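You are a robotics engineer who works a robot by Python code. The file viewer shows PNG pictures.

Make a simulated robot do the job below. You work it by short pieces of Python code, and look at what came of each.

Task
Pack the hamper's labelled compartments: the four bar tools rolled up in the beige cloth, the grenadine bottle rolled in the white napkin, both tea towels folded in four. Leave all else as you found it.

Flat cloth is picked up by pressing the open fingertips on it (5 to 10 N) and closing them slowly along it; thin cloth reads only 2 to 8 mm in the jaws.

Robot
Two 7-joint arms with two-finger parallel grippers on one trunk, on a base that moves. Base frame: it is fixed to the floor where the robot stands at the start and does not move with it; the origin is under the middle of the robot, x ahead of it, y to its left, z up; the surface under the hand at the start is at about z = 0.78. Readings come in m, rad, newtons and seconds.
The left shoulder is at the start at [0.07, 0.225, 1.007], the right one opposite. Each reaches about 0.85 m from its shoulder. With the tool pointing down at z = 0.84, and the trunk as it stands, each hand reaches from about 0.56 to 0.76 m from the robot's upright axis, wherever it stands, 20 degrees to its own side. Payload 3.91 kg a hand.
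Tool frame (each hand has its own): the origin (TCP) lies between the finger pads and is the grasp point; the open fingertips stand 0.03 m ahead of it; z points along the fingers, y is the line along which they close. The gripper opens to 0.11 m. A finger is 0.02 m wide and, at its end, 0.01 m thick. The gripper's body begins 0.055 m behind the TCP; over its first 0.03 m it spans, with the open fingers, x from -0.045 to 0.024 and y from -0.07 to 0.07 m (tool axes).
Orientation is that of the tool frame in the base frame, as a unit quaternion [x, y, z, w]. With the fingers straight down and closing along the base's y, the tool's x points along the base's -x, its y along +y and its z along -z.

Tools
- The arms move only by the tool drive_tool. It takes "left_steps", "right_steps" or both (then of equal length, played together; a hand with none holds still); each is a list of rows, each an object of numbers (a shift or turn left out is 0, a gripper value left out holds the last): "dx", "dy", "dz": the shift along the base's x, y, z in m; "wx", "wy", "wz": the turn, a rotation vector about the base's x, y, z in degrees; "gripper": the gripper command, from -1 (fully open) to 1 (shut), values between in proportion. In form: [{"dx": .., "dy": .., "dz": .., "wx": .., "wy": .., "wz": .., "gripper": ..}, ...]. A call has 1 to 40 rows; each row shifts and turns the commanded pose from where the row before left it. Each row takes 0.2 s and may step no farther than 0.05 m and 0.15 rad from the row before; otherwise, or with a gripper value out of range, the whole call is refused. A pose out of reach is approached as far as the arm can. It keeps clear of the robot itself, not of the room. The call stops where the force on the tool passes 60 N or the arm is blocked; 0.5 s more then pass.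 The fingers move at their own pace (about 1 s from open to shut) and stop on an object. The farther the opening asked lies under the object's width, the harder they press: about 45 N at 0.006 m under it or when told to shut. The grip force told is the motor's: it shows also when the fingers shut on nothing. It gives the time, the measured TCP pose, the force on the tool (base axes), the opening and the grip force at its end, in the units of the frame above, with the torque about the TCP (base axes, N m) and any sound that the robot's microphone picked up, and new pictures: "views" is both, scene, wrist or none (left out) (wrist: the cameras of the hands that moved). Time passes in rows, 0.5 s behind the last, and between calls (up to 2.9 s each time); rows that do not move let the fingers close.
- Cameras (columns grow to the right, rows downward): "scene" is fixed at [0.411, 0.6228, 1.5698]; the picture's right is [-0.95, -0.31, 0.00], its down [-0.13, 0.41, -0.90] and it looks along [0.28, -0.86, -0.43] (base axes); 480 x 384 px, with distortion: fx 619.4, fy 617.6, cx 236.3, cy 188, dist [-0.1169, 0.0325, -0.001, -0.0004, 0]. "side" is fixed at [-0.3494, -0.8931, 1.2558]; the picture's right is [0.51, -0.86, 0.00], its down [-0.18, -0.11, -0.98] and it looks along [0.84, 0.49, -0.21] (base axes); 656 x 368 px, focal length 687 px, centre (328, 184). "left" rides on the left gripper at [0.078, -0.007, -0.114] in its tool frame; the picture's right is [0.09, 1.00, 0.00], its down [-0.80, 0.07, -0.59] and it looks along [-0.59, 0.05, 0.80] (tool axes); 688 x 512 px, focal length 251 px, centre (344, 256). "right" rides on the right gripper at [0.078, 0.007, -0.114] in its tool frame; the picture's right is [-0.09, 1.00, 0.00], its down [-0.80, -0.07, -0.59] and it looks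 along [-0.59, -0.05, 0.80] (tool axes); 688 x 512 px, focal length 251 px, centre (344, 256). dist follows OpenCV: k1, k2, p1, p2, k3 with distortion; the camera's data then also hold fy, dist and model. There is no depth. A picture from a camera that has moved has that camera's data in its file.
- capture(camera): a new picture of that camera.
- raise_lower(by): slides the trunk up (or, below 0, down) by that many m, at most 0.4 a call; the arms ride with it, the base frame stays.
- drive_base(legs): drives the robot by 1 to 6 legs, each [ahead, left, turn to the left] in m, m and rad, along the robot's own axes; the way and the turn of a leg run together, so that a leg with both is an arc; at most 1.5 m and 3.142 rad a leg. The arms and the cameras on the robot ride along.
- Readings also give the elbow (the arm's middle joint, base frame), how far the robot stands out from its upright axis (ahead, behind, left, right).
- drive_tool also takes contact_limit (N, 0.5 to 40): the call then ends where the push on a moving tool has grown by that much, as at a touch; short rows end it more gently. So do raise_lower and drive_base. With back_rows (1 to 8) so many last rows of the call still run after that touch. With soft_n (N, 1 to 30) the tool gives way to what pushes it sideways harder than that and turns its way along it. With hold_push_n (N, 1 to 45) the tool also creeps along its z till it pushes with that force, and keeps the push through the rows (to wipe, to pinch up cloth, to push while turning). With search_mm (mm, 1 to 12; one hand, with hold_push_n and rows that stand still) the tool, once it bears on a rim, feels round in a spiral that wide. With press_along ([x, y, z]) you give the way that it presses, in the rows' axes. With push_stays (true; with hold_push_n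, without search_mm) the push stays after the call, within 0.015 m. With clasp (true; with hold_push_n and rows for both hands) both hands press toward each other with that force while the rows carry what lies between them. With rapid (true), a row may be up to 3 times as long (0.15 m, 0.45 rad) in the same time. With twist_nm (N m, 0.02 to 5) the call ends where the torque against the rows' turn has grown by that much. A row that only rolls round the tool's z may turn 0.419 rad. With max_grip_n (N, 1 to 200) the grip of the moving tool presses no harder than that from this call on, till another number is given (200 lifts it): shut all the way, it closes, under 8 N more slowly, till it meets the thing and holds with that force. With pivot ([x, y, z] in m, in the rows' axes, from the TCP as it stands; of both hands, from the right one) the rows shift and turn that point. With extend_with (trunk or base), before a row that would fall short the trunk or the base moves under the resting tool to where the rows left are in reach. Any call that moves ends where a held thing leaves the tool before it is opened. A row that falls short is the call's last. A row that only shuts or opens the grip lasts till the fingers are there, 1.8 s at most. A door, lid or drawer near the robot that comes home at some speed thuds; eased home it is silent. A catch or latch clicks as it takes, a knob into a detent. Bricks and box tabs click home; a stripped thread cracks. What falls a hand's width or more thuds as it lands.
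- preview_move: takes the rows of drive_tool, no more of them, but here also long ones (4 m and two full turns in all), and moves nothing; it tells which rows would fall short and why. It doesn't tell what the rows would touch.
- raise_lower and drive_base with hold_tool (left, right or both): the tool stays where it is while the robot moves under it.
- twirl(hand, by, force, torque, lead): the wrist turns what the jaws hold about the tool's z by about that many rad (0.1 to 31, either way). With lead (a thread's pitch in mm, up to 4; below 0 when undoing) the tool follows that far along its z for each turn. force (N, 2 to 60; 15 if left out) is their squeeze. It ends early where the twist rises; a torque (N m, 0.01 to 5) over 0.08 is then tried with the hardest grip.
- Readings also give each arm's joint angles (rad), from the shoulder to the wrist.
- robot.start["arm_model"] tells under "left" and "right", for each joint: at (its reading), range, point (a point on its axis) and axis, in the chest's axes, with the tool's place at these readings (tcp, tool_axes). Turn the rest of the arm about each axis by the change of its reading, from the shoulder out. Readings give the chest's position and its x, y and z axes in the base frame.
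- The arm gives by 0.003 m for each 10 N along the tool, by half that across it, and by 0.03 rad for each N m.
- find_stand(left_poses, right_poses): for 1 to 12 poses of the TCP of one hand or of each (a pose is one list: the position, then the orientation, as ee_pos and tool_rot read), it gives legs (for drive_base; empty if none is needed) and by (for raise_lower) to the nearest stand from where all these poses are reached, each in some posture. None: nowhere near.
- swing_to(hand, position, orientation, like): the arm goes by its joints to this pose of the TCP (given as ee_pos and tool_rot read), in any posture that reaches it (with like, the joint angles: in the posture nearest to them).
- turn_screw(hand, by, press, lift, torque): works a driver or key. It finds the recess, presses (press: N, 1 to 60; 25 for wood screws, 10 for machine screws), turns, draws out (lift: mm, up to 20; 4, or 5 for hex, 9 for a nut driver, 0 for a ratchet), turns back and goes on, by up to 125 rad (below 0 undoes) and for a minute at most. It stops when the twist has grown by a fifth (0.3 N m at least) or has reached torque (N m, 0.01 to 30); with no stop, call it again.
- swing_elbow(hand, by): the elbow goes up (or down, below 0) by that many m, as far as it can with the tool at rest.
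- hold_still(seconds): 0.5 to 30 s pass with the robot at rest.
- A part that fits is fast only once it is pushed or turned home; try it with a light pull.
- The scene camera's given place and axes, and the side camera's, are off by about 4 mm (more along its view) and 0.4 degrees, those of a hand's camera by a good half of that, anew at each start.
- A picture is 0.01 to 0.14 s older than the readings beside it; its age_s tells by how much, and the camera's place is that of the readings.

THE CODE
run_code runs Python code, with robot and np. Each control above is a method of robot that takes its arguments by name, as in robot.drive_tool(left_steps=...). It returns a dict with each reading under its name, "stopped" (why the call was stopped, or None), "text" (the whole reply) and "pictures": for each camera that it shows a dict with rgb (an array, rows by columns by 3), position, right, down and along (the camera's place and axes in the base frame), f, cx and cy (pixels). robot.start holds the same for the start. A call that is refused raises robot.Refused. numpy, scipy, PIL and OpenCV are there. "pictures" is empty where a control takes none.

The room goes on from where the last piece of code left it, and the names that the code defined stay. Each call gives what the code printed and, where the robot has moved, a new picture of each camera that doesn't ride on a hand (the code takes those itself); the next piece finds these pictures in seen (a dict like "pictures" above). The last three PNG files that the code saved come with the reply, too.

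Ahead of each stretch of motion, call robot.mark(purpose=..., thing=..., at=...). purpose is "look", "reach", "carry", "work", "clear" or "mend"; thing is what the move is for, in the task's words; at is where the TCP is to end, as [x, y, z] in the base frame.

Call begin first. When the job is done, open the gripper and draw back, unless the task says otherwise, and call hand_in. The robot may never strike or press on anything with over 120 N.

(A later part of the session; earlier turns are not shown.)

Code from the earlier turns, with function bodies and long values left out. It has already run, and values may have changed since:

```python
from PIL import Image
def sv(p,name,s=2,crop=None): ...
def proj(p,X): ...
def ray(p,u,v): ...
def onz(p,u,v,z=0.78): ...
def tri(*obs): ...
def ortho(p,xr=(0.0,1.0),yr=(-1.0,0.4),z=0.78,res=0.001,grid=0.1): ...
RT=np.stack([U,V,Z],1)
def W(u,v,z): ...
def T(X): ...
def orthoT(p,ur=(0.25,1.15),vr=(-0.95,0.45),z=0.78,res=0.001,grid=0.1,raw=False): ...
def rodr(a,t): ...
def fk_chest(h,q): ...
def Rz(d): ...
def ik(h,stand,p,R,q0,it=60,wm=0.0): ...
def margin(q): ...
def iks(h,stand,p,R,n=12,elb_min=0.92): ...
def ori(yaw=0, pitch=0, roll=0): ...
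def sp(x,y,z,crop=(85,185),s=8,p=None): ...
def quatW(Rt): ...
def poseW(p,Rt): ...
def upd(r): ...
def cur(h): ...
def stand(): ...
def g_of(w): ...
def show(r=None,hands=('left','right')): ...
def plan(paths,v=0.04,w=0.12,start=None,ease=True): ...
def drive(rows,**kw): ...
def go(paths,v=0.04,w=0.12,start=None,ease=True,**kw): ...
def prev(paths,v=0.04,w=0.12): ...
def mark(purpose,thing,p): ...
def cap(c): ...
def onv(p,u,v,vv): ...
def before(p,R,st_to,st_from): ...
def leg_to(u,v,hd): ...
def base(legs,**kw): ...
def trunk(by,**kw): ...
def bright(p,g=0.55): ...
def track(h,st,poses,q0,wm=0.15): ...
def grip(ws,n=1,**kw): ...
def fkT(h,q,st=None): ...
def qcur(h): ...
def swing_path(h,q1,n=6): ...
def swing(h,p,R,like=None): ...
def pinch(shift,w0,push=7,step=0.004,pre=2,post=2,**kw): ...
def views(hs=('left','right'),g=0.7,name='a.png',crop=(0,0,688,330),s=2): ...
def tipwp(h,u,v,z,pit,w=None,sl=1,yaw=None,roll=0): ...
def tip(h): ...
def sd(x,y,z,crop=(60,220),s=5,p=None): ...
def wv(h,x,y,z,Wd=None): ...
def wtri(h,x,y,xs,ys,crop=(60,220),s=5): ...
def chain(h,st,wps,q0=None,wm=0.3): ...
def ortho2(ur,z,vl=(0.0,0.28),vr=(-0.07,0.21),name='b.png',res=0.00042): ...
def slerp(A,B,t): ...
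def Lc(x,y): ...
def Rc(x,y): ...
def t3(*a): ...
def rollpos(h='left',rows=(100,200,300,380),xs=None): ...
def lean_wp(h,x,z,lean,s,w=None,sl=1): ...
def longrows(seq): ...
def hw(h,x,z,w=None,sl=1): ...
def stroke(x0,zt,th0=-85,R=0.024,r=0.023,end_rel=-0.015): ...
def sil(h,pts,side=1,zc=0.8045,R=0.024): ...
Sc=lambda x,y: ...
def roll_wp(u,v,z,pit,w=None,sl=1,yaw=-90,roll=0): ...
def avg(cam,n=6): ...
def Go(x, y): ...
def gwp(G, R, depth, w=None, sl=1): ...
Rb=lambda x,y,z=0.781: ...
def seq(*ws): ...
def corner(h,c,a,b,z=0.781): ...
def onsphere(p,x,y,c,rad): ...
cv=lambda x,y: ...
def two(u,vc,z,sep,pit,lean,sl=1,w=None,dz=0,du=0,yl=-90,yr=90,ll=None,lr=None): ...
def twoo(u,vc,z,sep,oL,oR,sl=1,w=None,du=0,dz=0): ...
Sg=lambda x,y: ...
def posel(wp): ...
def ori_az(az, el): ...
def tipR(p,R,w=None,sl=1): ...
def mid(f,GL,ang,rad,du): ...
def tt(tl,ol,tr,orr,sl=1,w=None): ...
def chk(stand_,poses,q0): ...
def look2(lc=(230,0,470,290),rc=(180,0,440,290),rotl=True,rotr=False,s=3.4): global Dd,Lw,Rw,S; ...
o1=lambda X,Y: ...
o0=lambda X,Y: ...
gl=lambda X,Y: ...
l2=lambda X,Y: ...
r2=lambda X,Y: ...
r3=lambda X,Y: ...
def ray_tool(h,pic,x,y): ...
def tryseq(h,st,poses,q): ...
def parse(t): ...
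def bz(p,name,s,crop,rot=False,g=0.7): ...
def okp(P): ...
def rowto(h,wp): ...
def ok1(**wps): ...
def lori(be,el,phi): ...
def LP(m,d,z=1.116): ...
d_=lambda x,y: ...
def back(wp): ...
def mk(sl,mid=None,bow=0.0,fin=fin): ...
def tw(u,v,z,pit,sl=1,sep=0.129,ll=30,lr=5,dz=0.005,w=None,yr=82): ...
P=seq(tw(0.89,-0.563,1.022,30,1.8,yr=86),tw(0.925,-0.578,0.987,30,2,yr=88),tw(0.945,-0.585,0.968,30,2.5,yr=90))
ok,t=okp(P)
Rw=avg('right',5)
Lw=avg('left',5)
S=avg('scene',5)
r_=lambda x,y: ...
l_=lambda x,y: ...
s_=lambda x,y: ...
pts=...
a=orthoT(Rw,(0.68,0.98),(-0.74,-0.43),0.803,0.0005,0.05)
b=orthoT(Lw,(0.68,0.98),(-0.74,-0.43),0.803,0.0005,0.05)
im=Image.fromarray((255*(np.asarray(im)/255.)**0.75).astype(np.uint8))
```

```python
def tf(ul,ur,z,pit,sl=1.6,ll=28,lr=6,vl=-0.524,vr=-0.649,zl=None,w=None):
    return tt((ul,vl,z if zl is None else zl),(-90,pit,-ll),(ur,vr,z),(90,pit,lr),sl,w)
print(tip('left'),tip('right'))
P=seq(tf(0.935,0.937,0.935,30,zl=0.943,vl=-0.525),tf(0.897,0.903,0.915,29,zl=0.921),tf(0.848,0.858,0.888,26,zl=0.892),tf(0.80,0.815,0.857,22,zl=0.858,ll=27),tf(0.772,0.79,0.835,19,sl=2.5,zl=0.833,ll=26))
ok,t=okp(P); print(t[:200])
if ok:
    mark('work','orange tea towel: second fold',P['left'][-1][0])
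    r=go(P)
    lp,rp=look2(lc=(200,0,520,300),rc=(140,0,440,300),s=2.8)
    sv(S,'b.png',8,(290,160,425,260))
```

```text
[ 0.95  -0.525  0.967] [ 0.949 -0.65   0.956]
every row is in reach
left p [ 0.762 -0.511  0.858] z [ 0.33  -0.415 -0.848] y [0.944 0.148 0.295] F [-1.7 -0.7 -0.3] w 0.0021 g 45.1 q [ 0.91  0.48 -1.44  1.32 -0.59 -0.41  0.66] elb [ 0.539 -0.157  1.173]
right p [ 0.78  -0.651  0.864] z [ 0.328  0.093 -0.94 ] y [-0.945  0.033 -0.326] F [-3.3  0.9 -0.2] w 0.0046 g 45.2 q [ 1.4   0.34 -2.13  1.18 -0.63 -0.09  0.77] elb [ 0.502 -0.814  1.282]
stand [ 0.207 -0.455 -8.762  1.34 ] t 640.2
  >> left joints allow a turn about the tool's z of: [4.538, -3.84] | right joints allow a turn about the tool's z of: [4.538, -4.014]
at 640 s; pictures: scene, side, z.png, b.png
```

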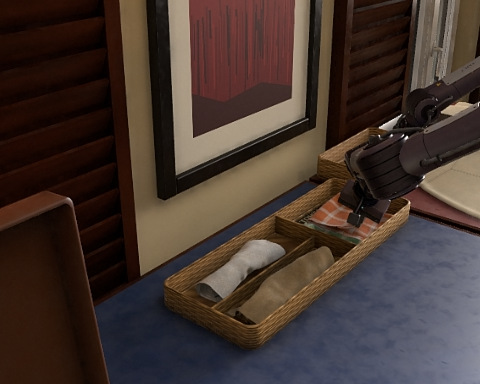

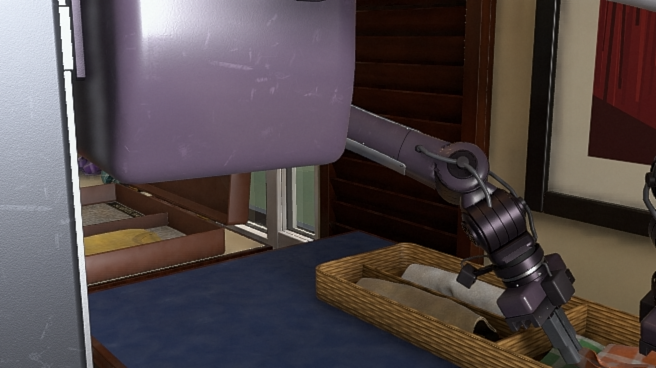

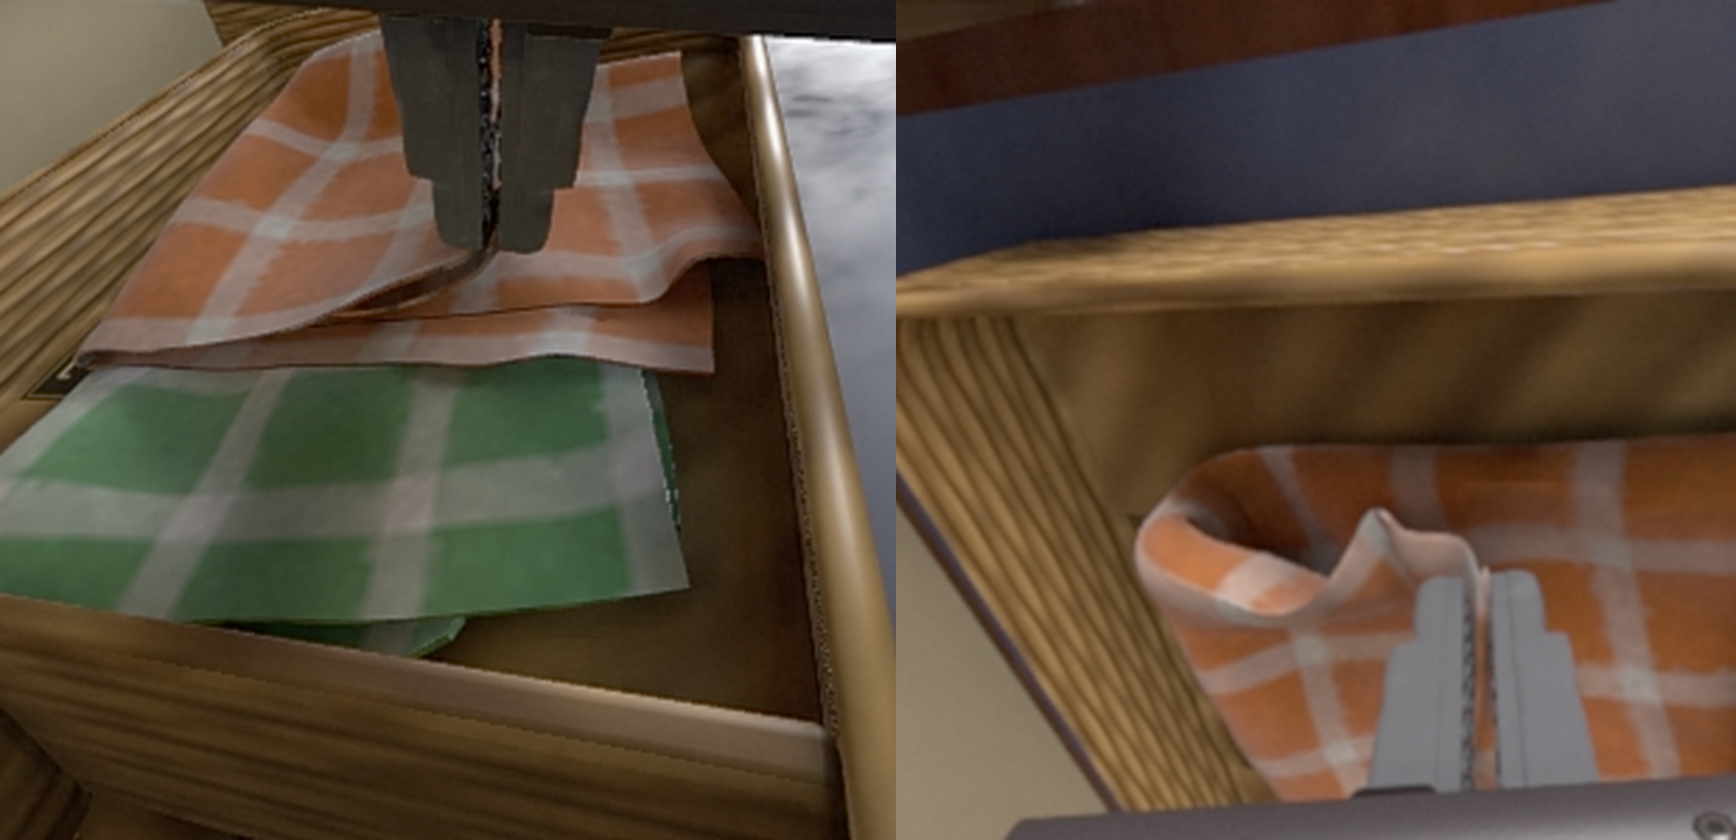

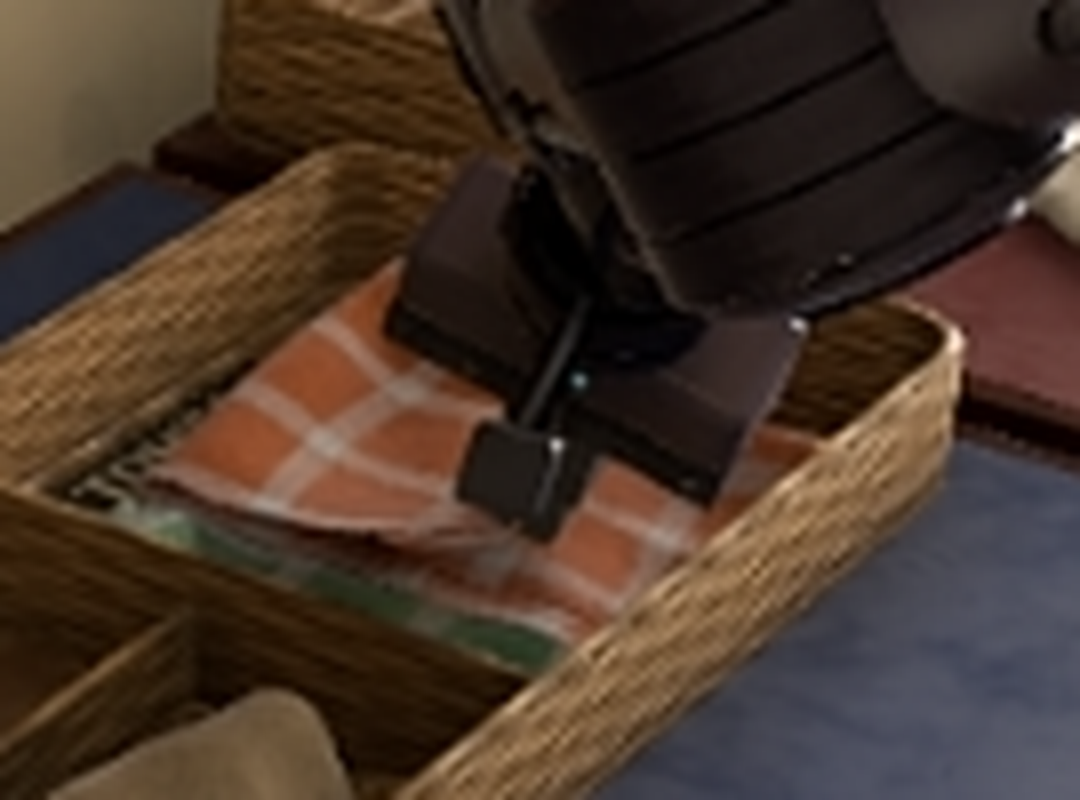

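```python
for nm,q,z in [('fold left',lp(80,360),0.808),('A corner',lp(712,372),0.79),('B edge',lp(700,262),0.80),('top row3',lp(210,335),0.808),('low row7',lp(555,345),0.797),('low row6',lp(375,345),0.797),('fold corner low',lp(680,52),0.812)]:
    print(nm,T(onz(q[0],q[1],q[2],z)))
s_=lambda x,y:(S,290+x/8,160+y/8)
print('top row3 s2',t3(lp(275,228),s_(320,440)))
print('top row3 s1',t3(lp(345,150),rp(1315,655)),t3(lp(345,150),s_(405,385)))
print('loop top',t3(lp(330,45),rp(1150,560)))
```

```text
fold left [ 0.902 -0.51   0.808]
A corner [ 0.729 -0.519  0.79 ]
B edge [ 0.73  -0.547  0.8  ]
top row3 [ 0.862 -0.518  0.808]
low row7 [ 0.766 -0.522  0.797]
low row6 [ 0.816 -0.524  0.797]
fold corner low [ 0.733 -0.664  0.812]
top row3 s2 (array([ 0.895, -0.597,  0.789]), array([0.002, 0.002]))
top row3 s1 (array([ 0.857, -0.611,  0.813]), array([0.002, 0.002])) (array([ 0.892, -0.655,  0.789]), array([0.004, 0.004]))
loop top (array([ 0.876, -0.659,  0.841]), array([0.003, 0.003]))
at 640 s; pictures: none, as the robot has not moved
```

```python
P=seq(tf(0.758,0.776,0.824,18,sl=3,zl=0.82,ll=25,vl=-0.526,vr=-0.651),tf(0.75,0.766,0.817,17,sl=4,zl=0.811,ll=24,vl=-0.527,vr=-0.652))
ok,t=okp(P); print(t[:200])
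if ok:
    mark('work','orange tea towel: second fold',P['left'][-1][0])
    r=go(P)
    lp,rp=look2(lc=(200,0,520,300),rc=(140,0,440,300),s=2.8)
```

```text
every row is in reach
left p [ 0.741 -0.516  0.837] z [ 0.291 -0.386 -0.875] y [0.957 0.115 0.268] F [-0.9  1.4  0.9] w 0.0021 g 45.1 q [ 0.89  0.44 -1.46  1.3  -0.61 -0.43  0.66] elb [ 0.537 -0.166  1.166]
right p [ 0.757 -0.655  0.845] z [ 0.291  0.104 -0.951] y [-0.957  0.026 -0.29 ] F [-1.2  1.4 -0.7] w 0.0046 g 44.9 q [ 1.37  0.37 -2.14  1.21 -0.62 -0.09  0.75] elb [ 0.497 -0.821  1.274]
stand [ 0.207 -0.455 -8.762  1.34 ] t 641.5
  >> left joints allow a turn about the tool's z of: [4.538, -3.84] | right joints allow a turn about the tool's z of: [4.538, -4.014]
at 642 s; pictures: scene, side, z.png
```

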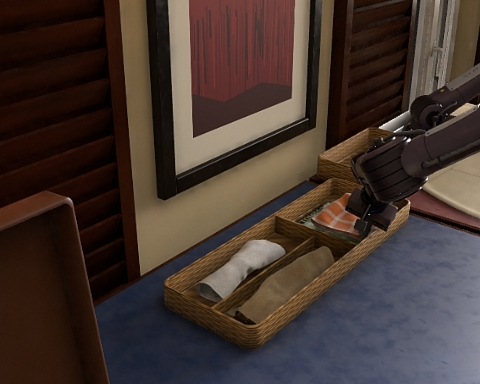

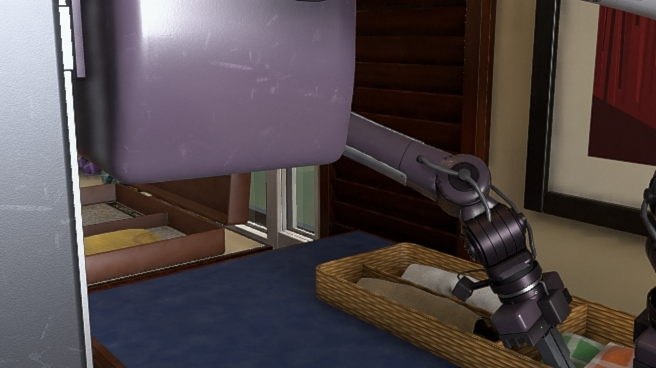

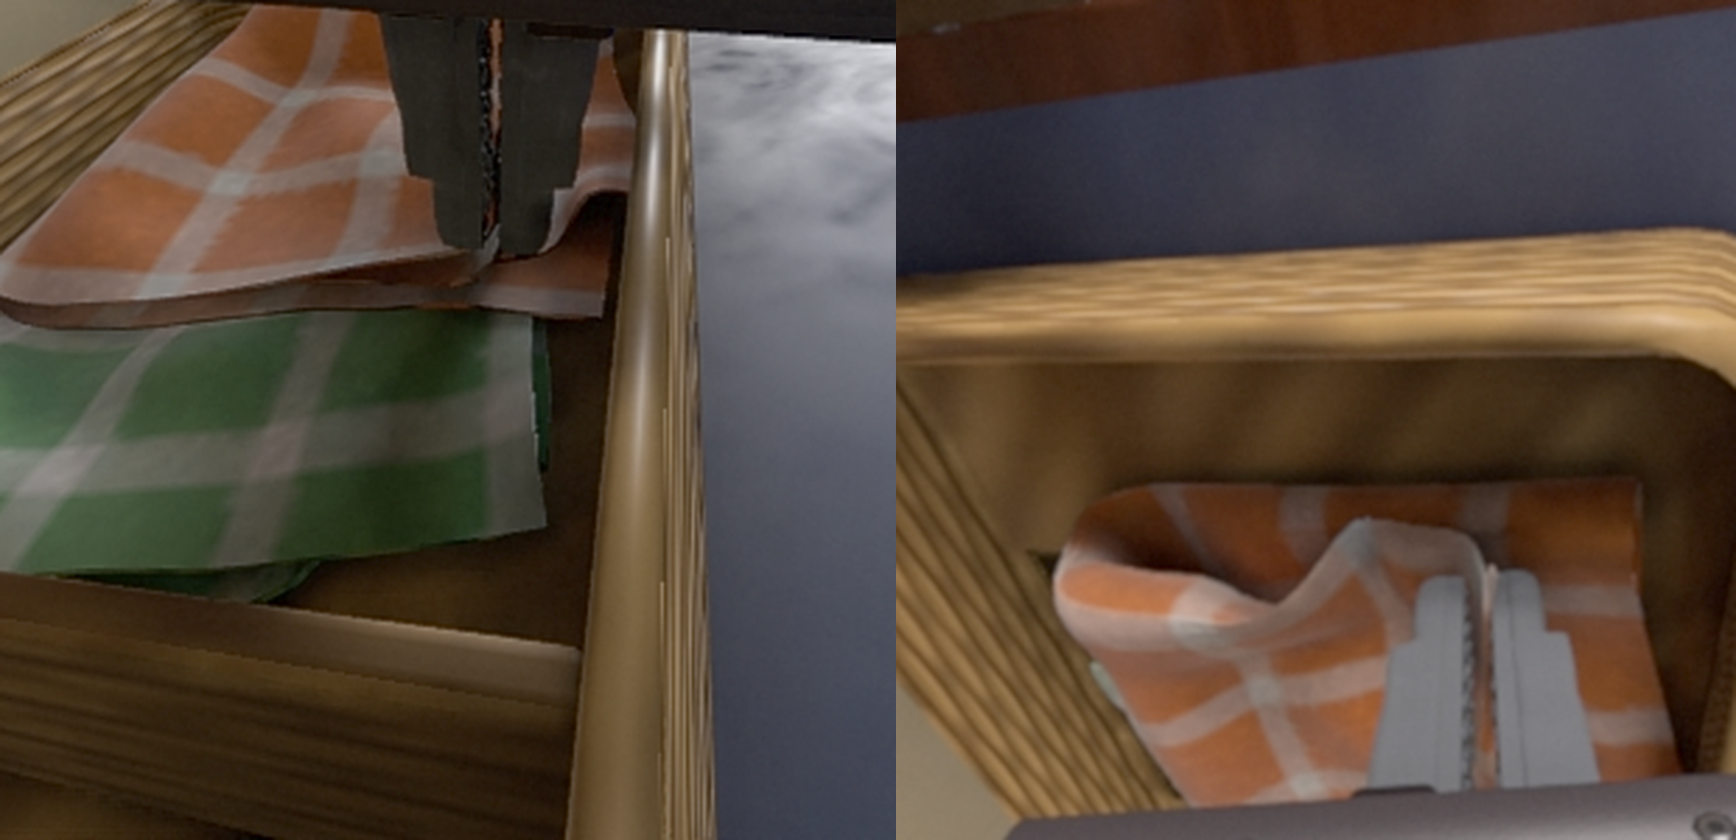

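```python
P=seq(tf(0.7505,0.759,0.816,17,sl=4,zl=0.811,ll=24,vl=-0.527,vr=-0.654))
mark('work','orange tea towel: second fold',P['right'][-1][0])
r=go(P,ease=False)
mark('clear','orange tea towel',(0.74,-0.50,0.95))
du=RT@np.array([1.,0,0])
def rw(u,z,g=None):
    d={'dx':float(du[0]*u),'dy':float(du[1]*u),'dz':z}
    if g is not None: d['gripper']=g_of(g)
    return d
r=drive({'left':[rw(0.0,0.0005,0.018),rw(0.002,0.002),rw(0.002,0.002)],'right':[rw(0,0.0005,0.026),rw(0.0,0.002),rw(0.0,0.002)]}); show(r,('left','right'))
lp,rp=look2(lc=(200,0,520,300),rc=(140,0,440,300),s=2.8)
```

```text
left p [ 0.742 -0.515  0.838] z [ 0.287 -0.392 -0.874] y [0.958 0.118 0.262] F [-0.6 -0.   1.2] w 0.0021 g 45.1 q [ 0.89  0.45 -1.46  1.3  -0.62 -0.42  0.67] elb [ 0.537 -0.164  1.166]
right p [ 0.75  -0.657  0.845] z [ 0.293  0.101 -0.951] y [-0.956  0.034 -0.291] F [-1.5  2.2 -0.9] w 0.0046 g 45.1 q [ 1.38  0.39 -2.13  1.24 -0.62 -0.11  0.76] elb [ 0.493 -0.826  1.274]
stand [ 0.207 -0.456 -8.762  1.34 ] t 642.2
  >> left joints allow a turn about the tool's z of: [4.538, -3.84] | right joints allow a turn about the tool's z of: [4.538, -4.014]
left p [ 0.746 -0.515  0.842] z [ 0.287 -0.392 -0.874] y [0.958 0.118 0.262] F [-0.9  1.9 -0.4] w 0.0178 g 0.0 q [ 0.9   0.45 -1.45  1.29 -0.63 -0.41  0.67] elb [ 0.538 -0.166  1.167]
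right p [ 0.751 -0.657  0.849] z [ 0.29   0.101 -0.952] y [-0.957  0.034 -0.288] F [-1.9  1.4  0.1] w 0.0262 g 0.1 q [ 1.4   0.38 -2.16  1.25 -0.62 -0.1   0.78] elb [ 0.495 -0.825  1.28 ]
stand [ 0.207 -0.455 -8.762  1.34 ] t 643.7
  >> left joints allow a turn about the tool's z of: [4.538, -3.84] | right joints allow a turn about the tool's z of: [4.538, -4.014]
at 644 s; pictures: scene, side, z.png
```

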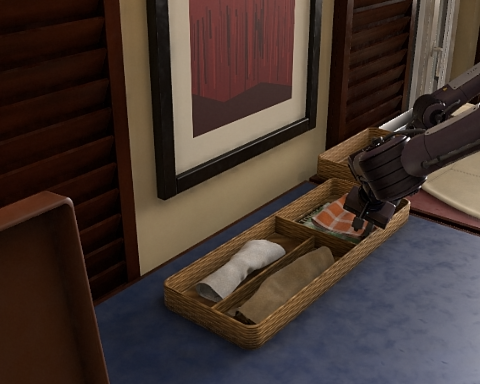

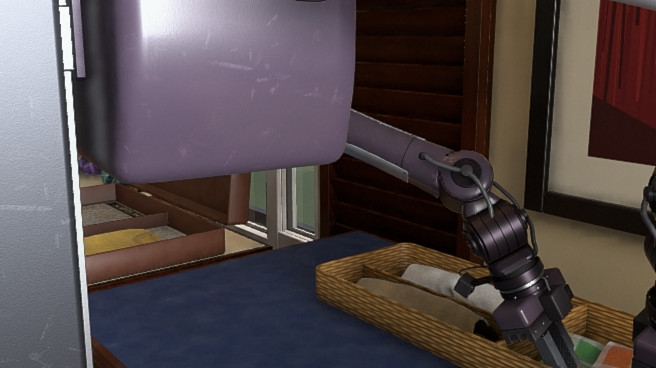

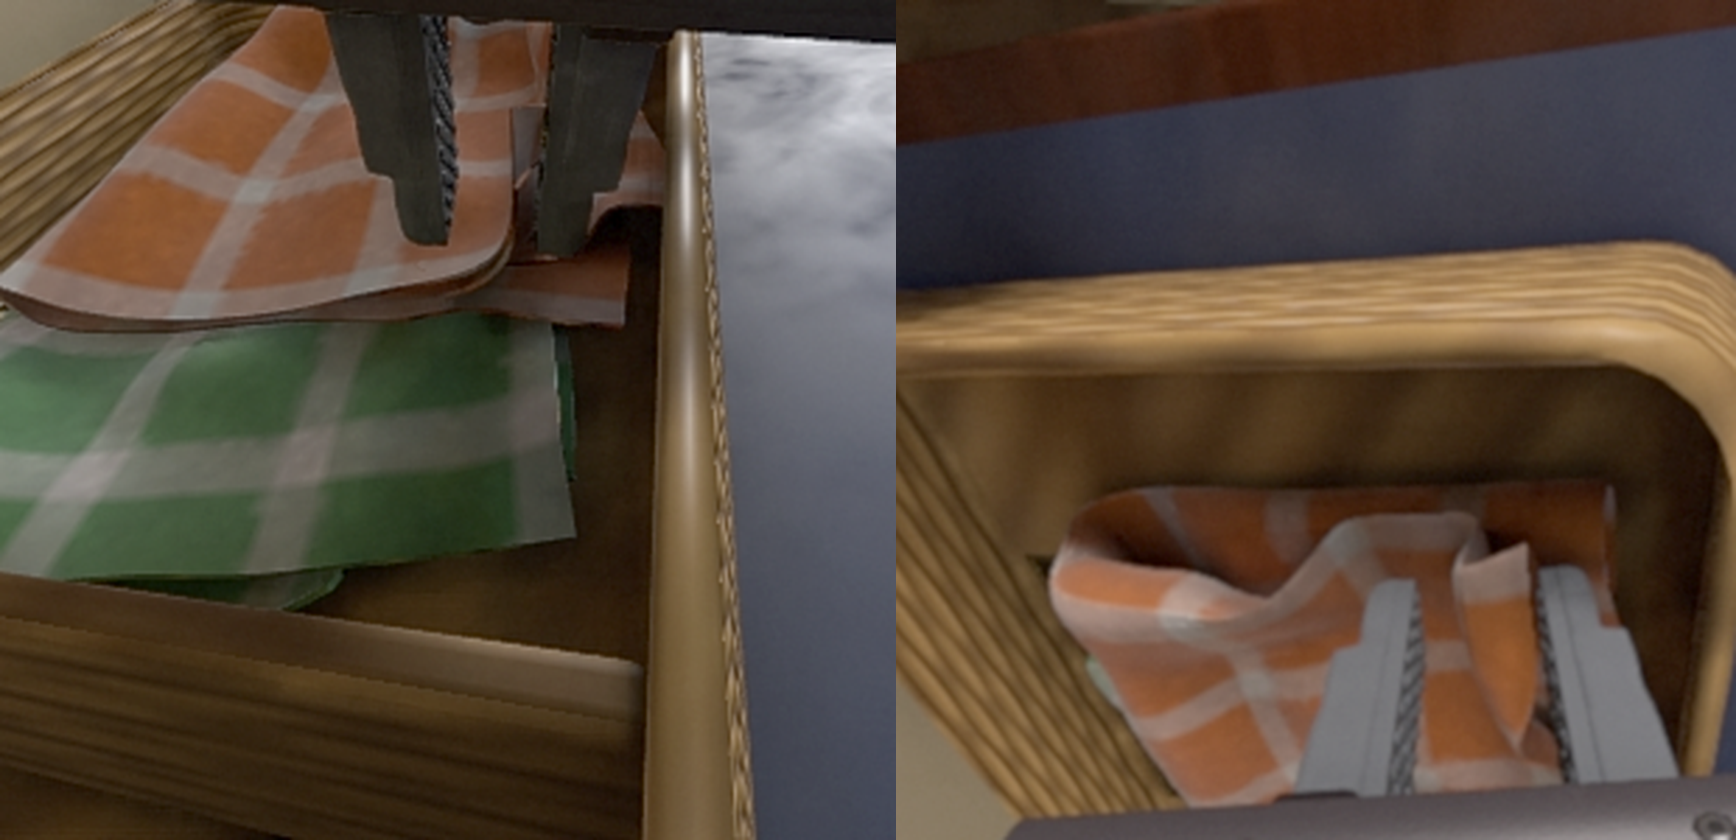

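```python
P=seq(tt((0.746,-0.525,0.832),(-90,16,-24),(0.753,-0.654,0.838),(90,16,6),2.5),
      tt((0.736,-0.518,0.865),(-90,14,-22),(0.743,-0.656,0.868),(90,14,7),1.5,0.035),
      tt((0.735,-0.49,0.95),(-90,12,-16),(0.74,-0.675,0.95),(90,12,10),1,0.07))
ok,t=okp(P); print(t[:200])
if ok:
    r=go(P)
    Rw=avg('right',4); Lw=avg('left',4); S=avg('scene',4)
    bz(Rw,'a.png',3,(100,0,500,300),False,0.8); bz(Lw,'b.png',3,(200,0,600,300),True,0.75); sv(S,'c.png',8,(280,160,425,260))
```

```text
every row is in reach
left p [ 0.729 -0.483  0.978] z [ 0.212 -0.267 -0.94 ] y [0.977 0.06  0.203] F [-1.   0.3  0.4] w 0.0696 g 0.0 q [ 1.1   0.55 -1.31  1.6  -1.21 -0.46  1.03] elb [ 0.563 -0.142  1.226]
right p [ 0.733 -0.679  0.979] z [ 0.206  0.165 -0.965] y [-0.979  0.035 -0.202] F [-1.7  0.6 -0.3] w 0.0703 g 0.0 q [ 1.66  0.6  -2.05  1.54 -0.87  0.05  0.82] elb [ 0.465 -0.881  1.354]
stand [ 0.207 -0.455 -8.762  1.341] t 645.7
  >> left joints allow a turn about the tool's z of: [4.538, -2.094] | right joints allow a turn about the tool's z of: [2.443, -4.014]
at 646 s; pictures: scene, side, a.png, b.png, c.png
```

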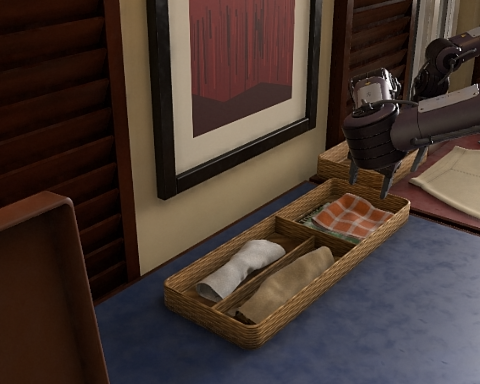

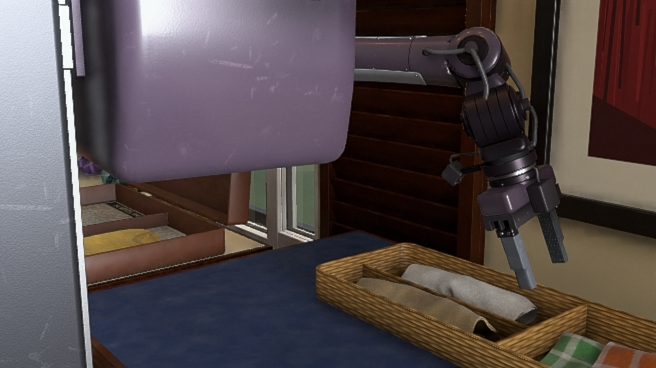

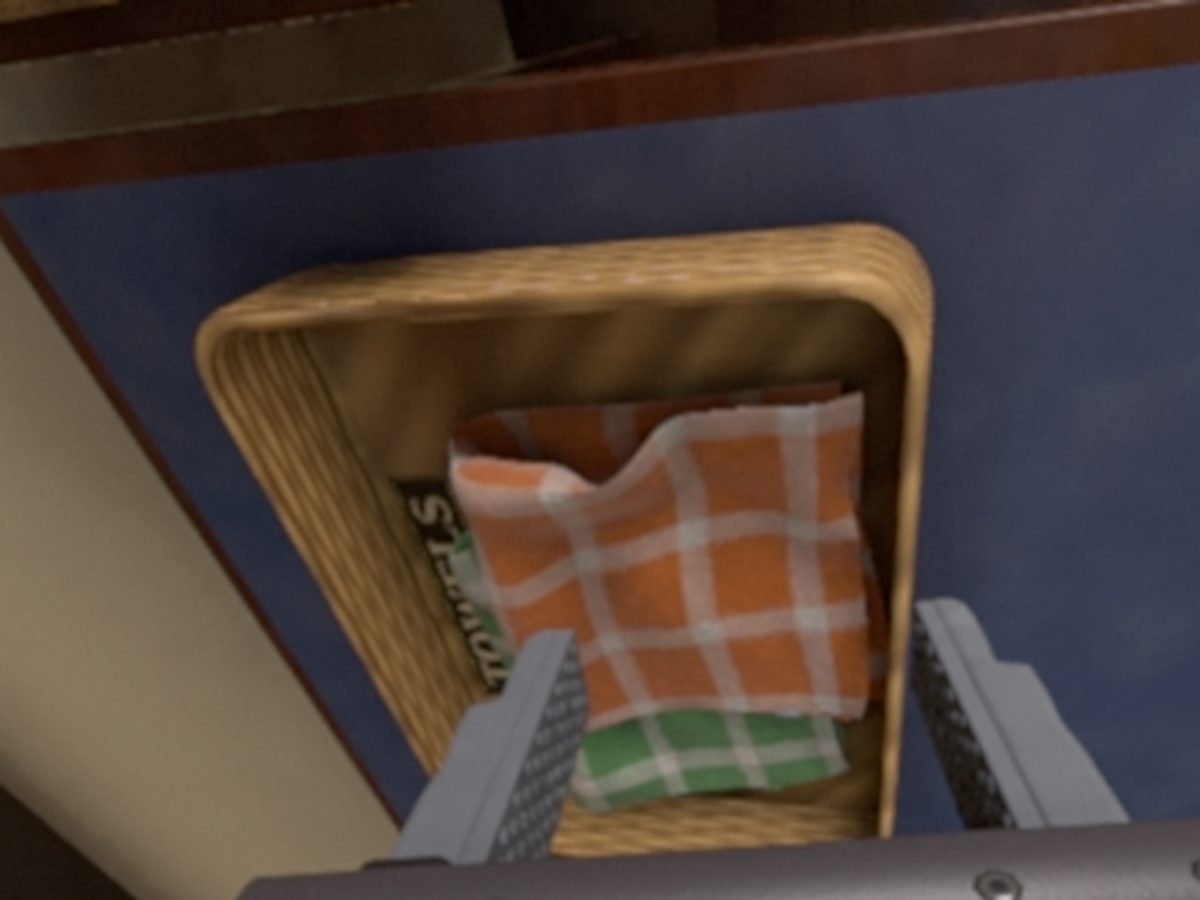

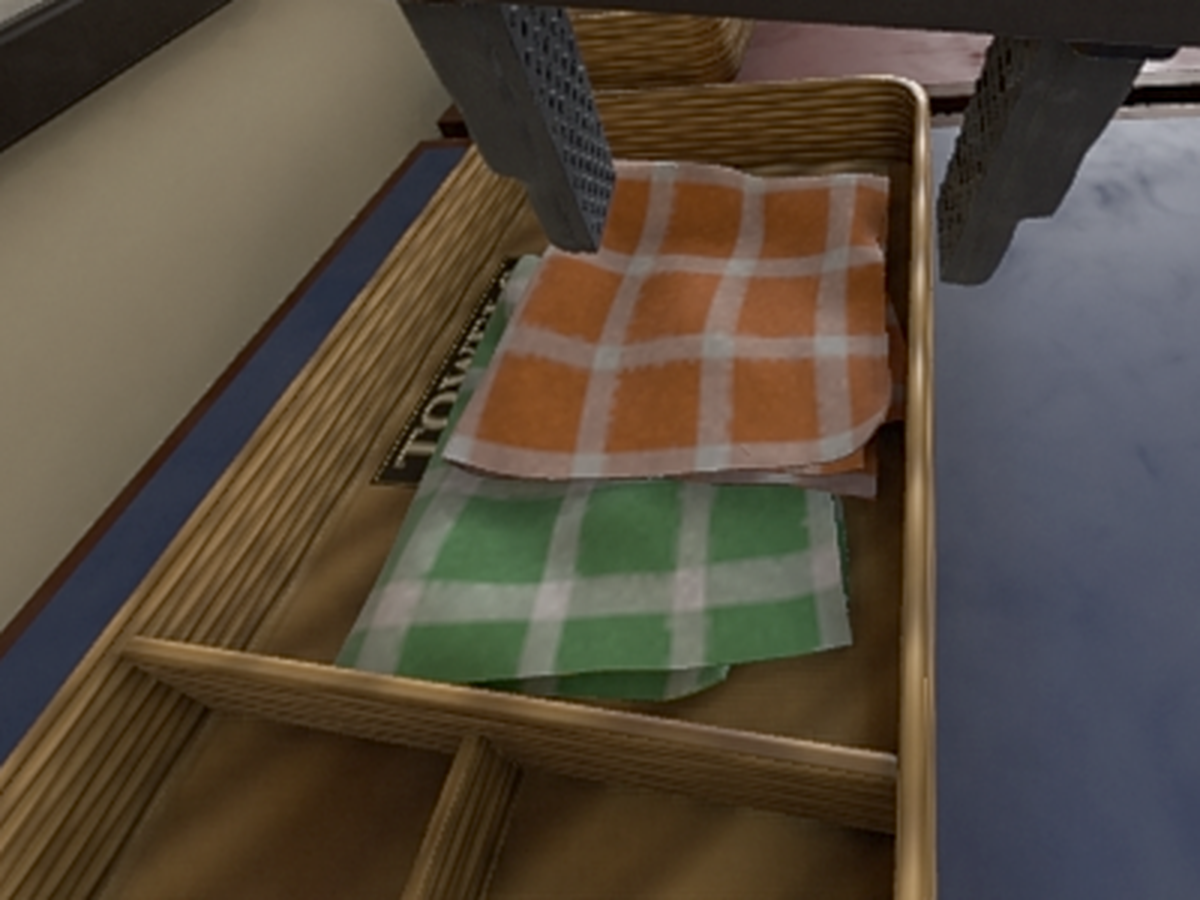

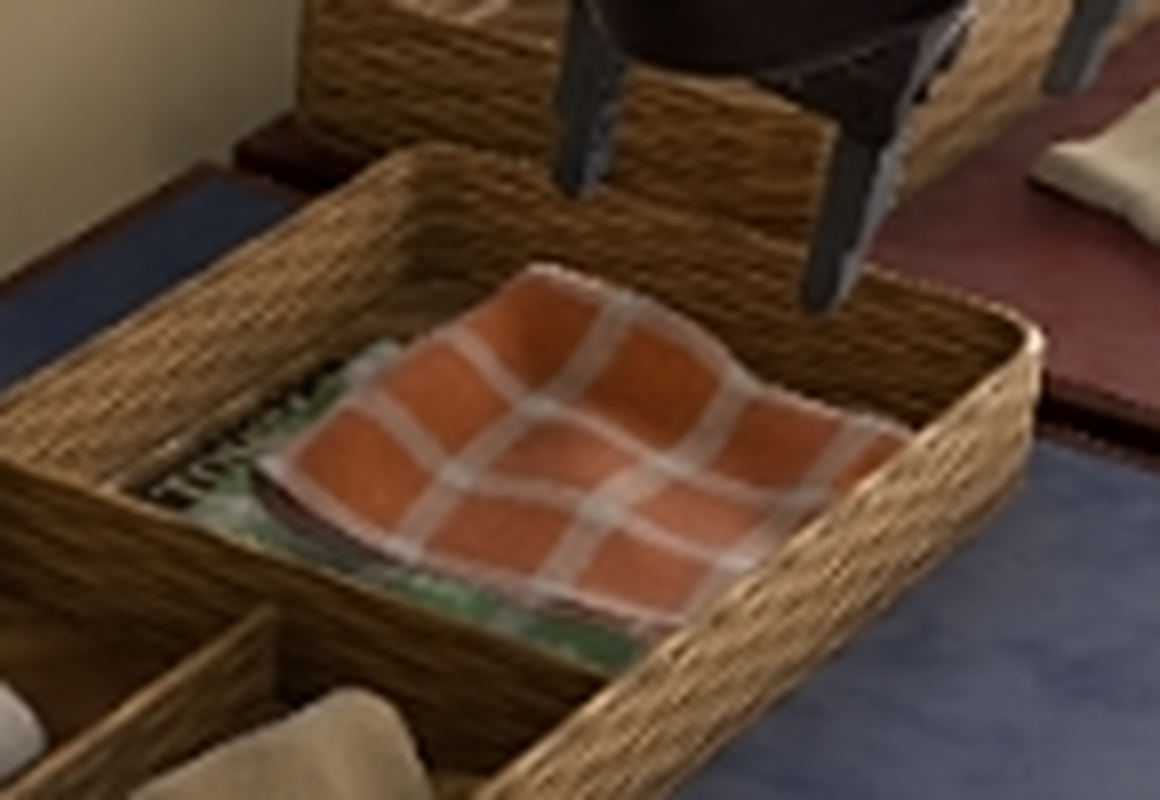

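```python
r_=lambda x,y:(Rw,100+x/3,y/3); l_=lambda x,y:(Lw,600-x/3,300-y/3); s_=lambda x,y:(S,280+x/8,160+y/8)
pts={'top near-right corner':(r_(862,392),l_(888,177)),'top row1 s0':(r_(797,420),l_(843,185),s_(868,425)),'top row2 s0':(r_(672,432),l_(755,186),s_(738,380)),'top row3 s0':(r_(556,490),l_(663,172),s_(628,305)),
'apex':(r_(455,470),s_(535,268)),'row3 s1':(r_(588,560),l_(641,264),s_(533,405)),'row2 s1':(r_(692,533),l_(740,266),s_(672,468)),'row2 s2':(r_(708,632),l_(717,345),s_(598,510)),'row3 s2':(r_(610,642),l_(607,357),s_(455,473)),'row1 s2':(r_(812,617),l_(832,345)),
'far-left':(l_(445,458),s_(255,467)),'row3 s3':(l_(592,465),s_(410,545)),'near-left':(r_(866,712),l_(888,410))}
for k,v in pts.items(): print(k,t3(*v))
a=orthoT(Rw,(0.68,0.98),(-0.74,-0.42),0.805,0.0005,0.05); b=orthoT(Lw,(0.68,0.98),(-0.74,-0.42),0.805,0.0005,0.05)
im=Image.new('RGB',(a.width*2,a.height)); im.paste(a,(0,0)); im.paste(b,(a.width,0)); im=Image.fromarray((255*(np.asarray(im)/255.)**0.75).astype(np.uint8)); im.save('a.png')
bz(Lw,'b.png',2,(0,0,688,330),True,0.75)
sv(S,'c.png',4,(150,170,430,360))
```

```text
top near-right corner (array([ 0.724, -0.676,  0.808]), array([0.001, 0.001]))
top row1 s0 (array([ 0.75 , -0.667,  0.81 ]), array([0.004, 0.003, 0.007]))
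top row2 s0 (array([ 0.796, -0.665,  0.812]), array([0.005, 0.004, 0.008]))
top row3 s0 (array([ 0.837, -0.655,  0.832]), array([0.005, 0.003, 0.006]))
apex (array([ 0.878, -0.661,  0.829]), array([0.006, 0.006]))
row3 s1 (array([ 0.845, -0.612,  0.809]), array([0.006, 0.005, 0.008]))
row2 s1 (array([ 0.797, -0.619,  0.799]), array([0.004, 0.004, 0.006]))
row2 s2 (array([ 0.798, -0.571,  0.803]), array([0.005, 0.004, 0.007]))
row3 s2 (array([ 0.848, -0.564,  0.802]), array([0.005, 0.004, 0.007]))
row1 s2 (array([ 0.747, -0.578,  0.799]), array([0.001, 0.001]))
far-left (array([ 0.902, -0.517,  0.806]), array([0.002, 0.002]))
row3 s3 (array([ 0.845, -0.523,  0.794]), array([0.003, 0.003]))
near-left (array([ 0.721, -0.538,  0.815]), array([0.001, 0.001]))
at 646 s; pictures: a.png, b.png, c.png
```

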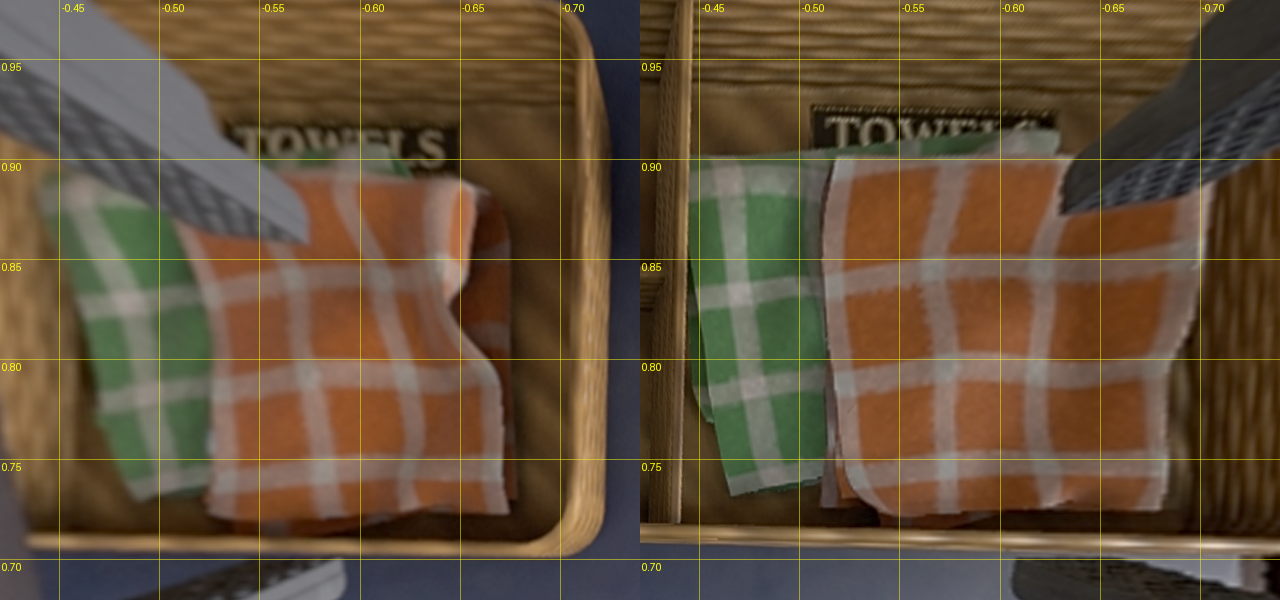

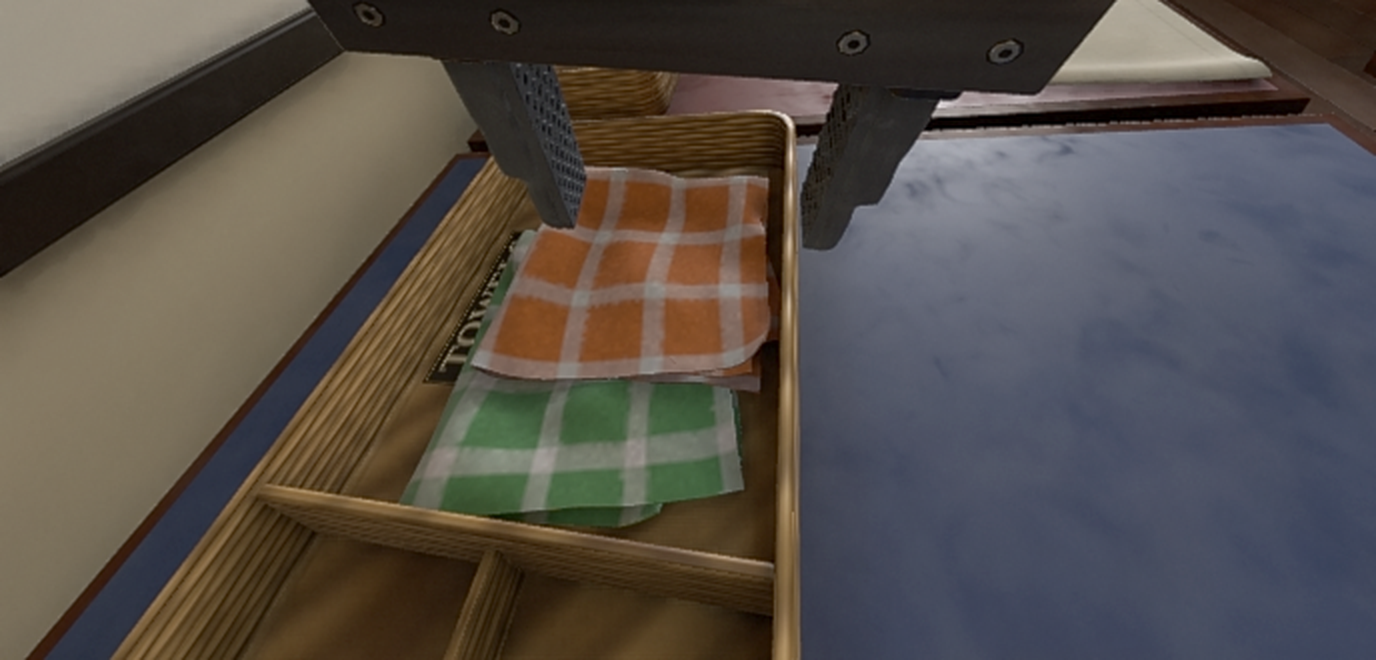

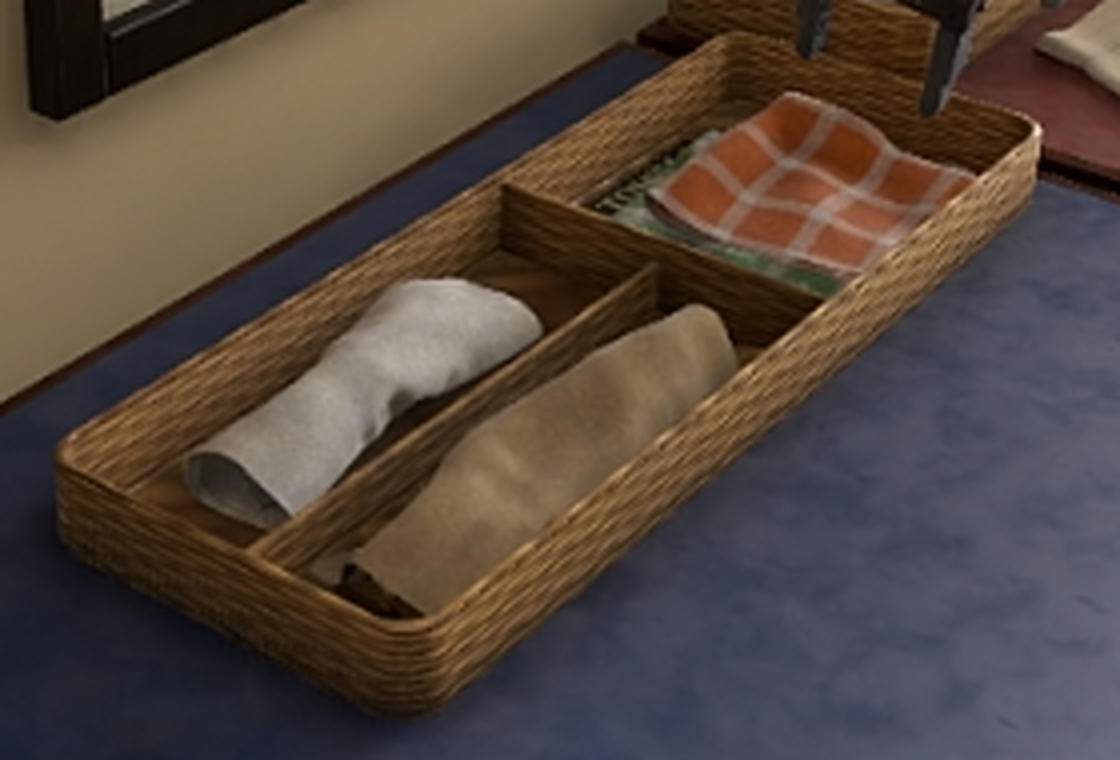

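```python
P={'right':[tipR((0.82,-0.655,0.915),ori(90,14,6),0.03),tipR((0.864,-0.646,0.865),ori(90,14,2),0.008,1.3),tipR((0.868,-0.647,0.83),ori(90,14,2),None,2.5),tipR((0.87,-0.65,0.803),ori(90,14,2),None,4)]}
ok,t=okp(P); print(t[:200])
if ok:
    mark('work','orange tea towel: pat the fold flat',(0.863,-0.651,0.826))
    r=go(P)
    r=drive({'right':[{'dz':-0.002}]*5},contact_limit=6); show(r,('right',)); print(r['stopped'],tip('right'))
    Rw=avg('right',3); Lw=avg('left',3); S=avg('scene',3)
    bz(Rw,'a.png',3,(150,0,550,300),False,0.8); bz(Lw,'b.png',3,(200,0,600,300),True,0.75); sv(S,'c.png',8,(280,160,425,260))
```

```text
right hand would fall short: row 12 (row 12: the arm is stretched; short by 0.004 m and 0.0 rad; the last pose is in reach with the trunk moved by -0.15 m; with extend_with the robot looks for a place
at 646 s; pictures: scene, side
```

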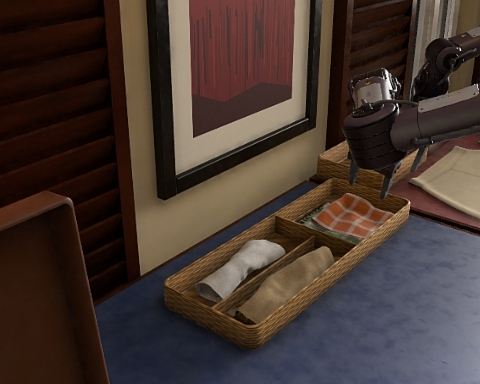

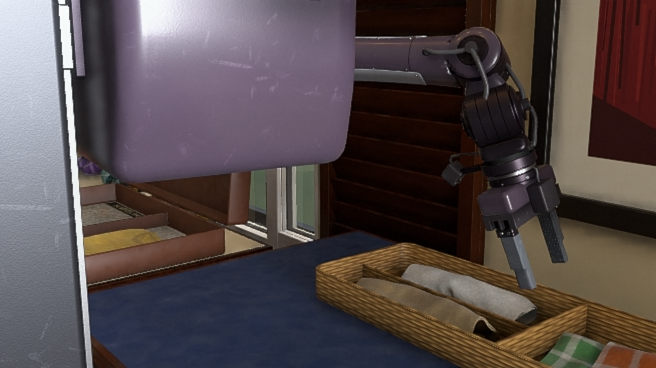

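```python
P={'right':[tipR((0.82,-0.655,0.915),ori(90,19,6),0.03),tipR((0.864,-0.646,0.865),ori(90,25,2),0.008,1.3),tipR((0.868,-0.647,0.83),ori(90,25,2),None,2.5),tipR((0.87,-0.65,0.806),ori(90,25,2),None,4)]}
ok,t=okp({'right':P['right']+[tipR((0.87,-0.65,0.79),ori(90,25,2))]}); print(t[:200])
if ok:
    mark('work','orange tea towel: pat the fold flat',(0.857,-0.651,0.825))
    r=go(P)
    r=drive({'right':[{'dz':-0.003}]*3},contact_limit=6); show(r,('right',)); print(r['stopped'],tip('right'))
    Rw=avg('right',3); Lw=avg('left',3); S=avg('scene',3)
    bz(Rw,'a.png',3,(150,0,550,300),False,0.8); bz(Lw,'b.png',3,(200,0,600,300),True,0.75); sv(S,'c.png',8,(280,160,425,260))
```

```text
every row is in reach
right p [ 0.858 -0.651  0.832] z [ 0.426  0.04  -0.904] y [-0.905  0.011 -0.426] F [-1.8  1.6  1.2] w 0.008 g 0.1 q [ 1.25  0.06 -2.18  0.61 -0.54  0.04  0.66] elb [ 0.513 -0.732  1.234]
stand [ 0.208 -0.455 -8.762  1.34 ] t 648.3
  >> right joints allow a turn about the tool's z of: [4.712, -4.014]
right p [ 0.859 -0.651  0.824] z [ 0.426  0.04  -0.904] y [-0.905  0.011 -0.426] F [-2.1  0.5  1.8] w 0.008 g 0.1 q [ 1.22  0.03 -2.19  0.55 -0.52  0.07  0.65] elb [ 0.511 -0.722  1.225]
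stand [ 0.207 -0.455 -8.762  1.34 ] t 649.2
  >> right joints allow a turn about the tool's z of: [4.887, -4.014]
None [ 0.871 -0.65   0.796]
at 649 s; pictures: scene, side, a.png, b.png, c.png
```

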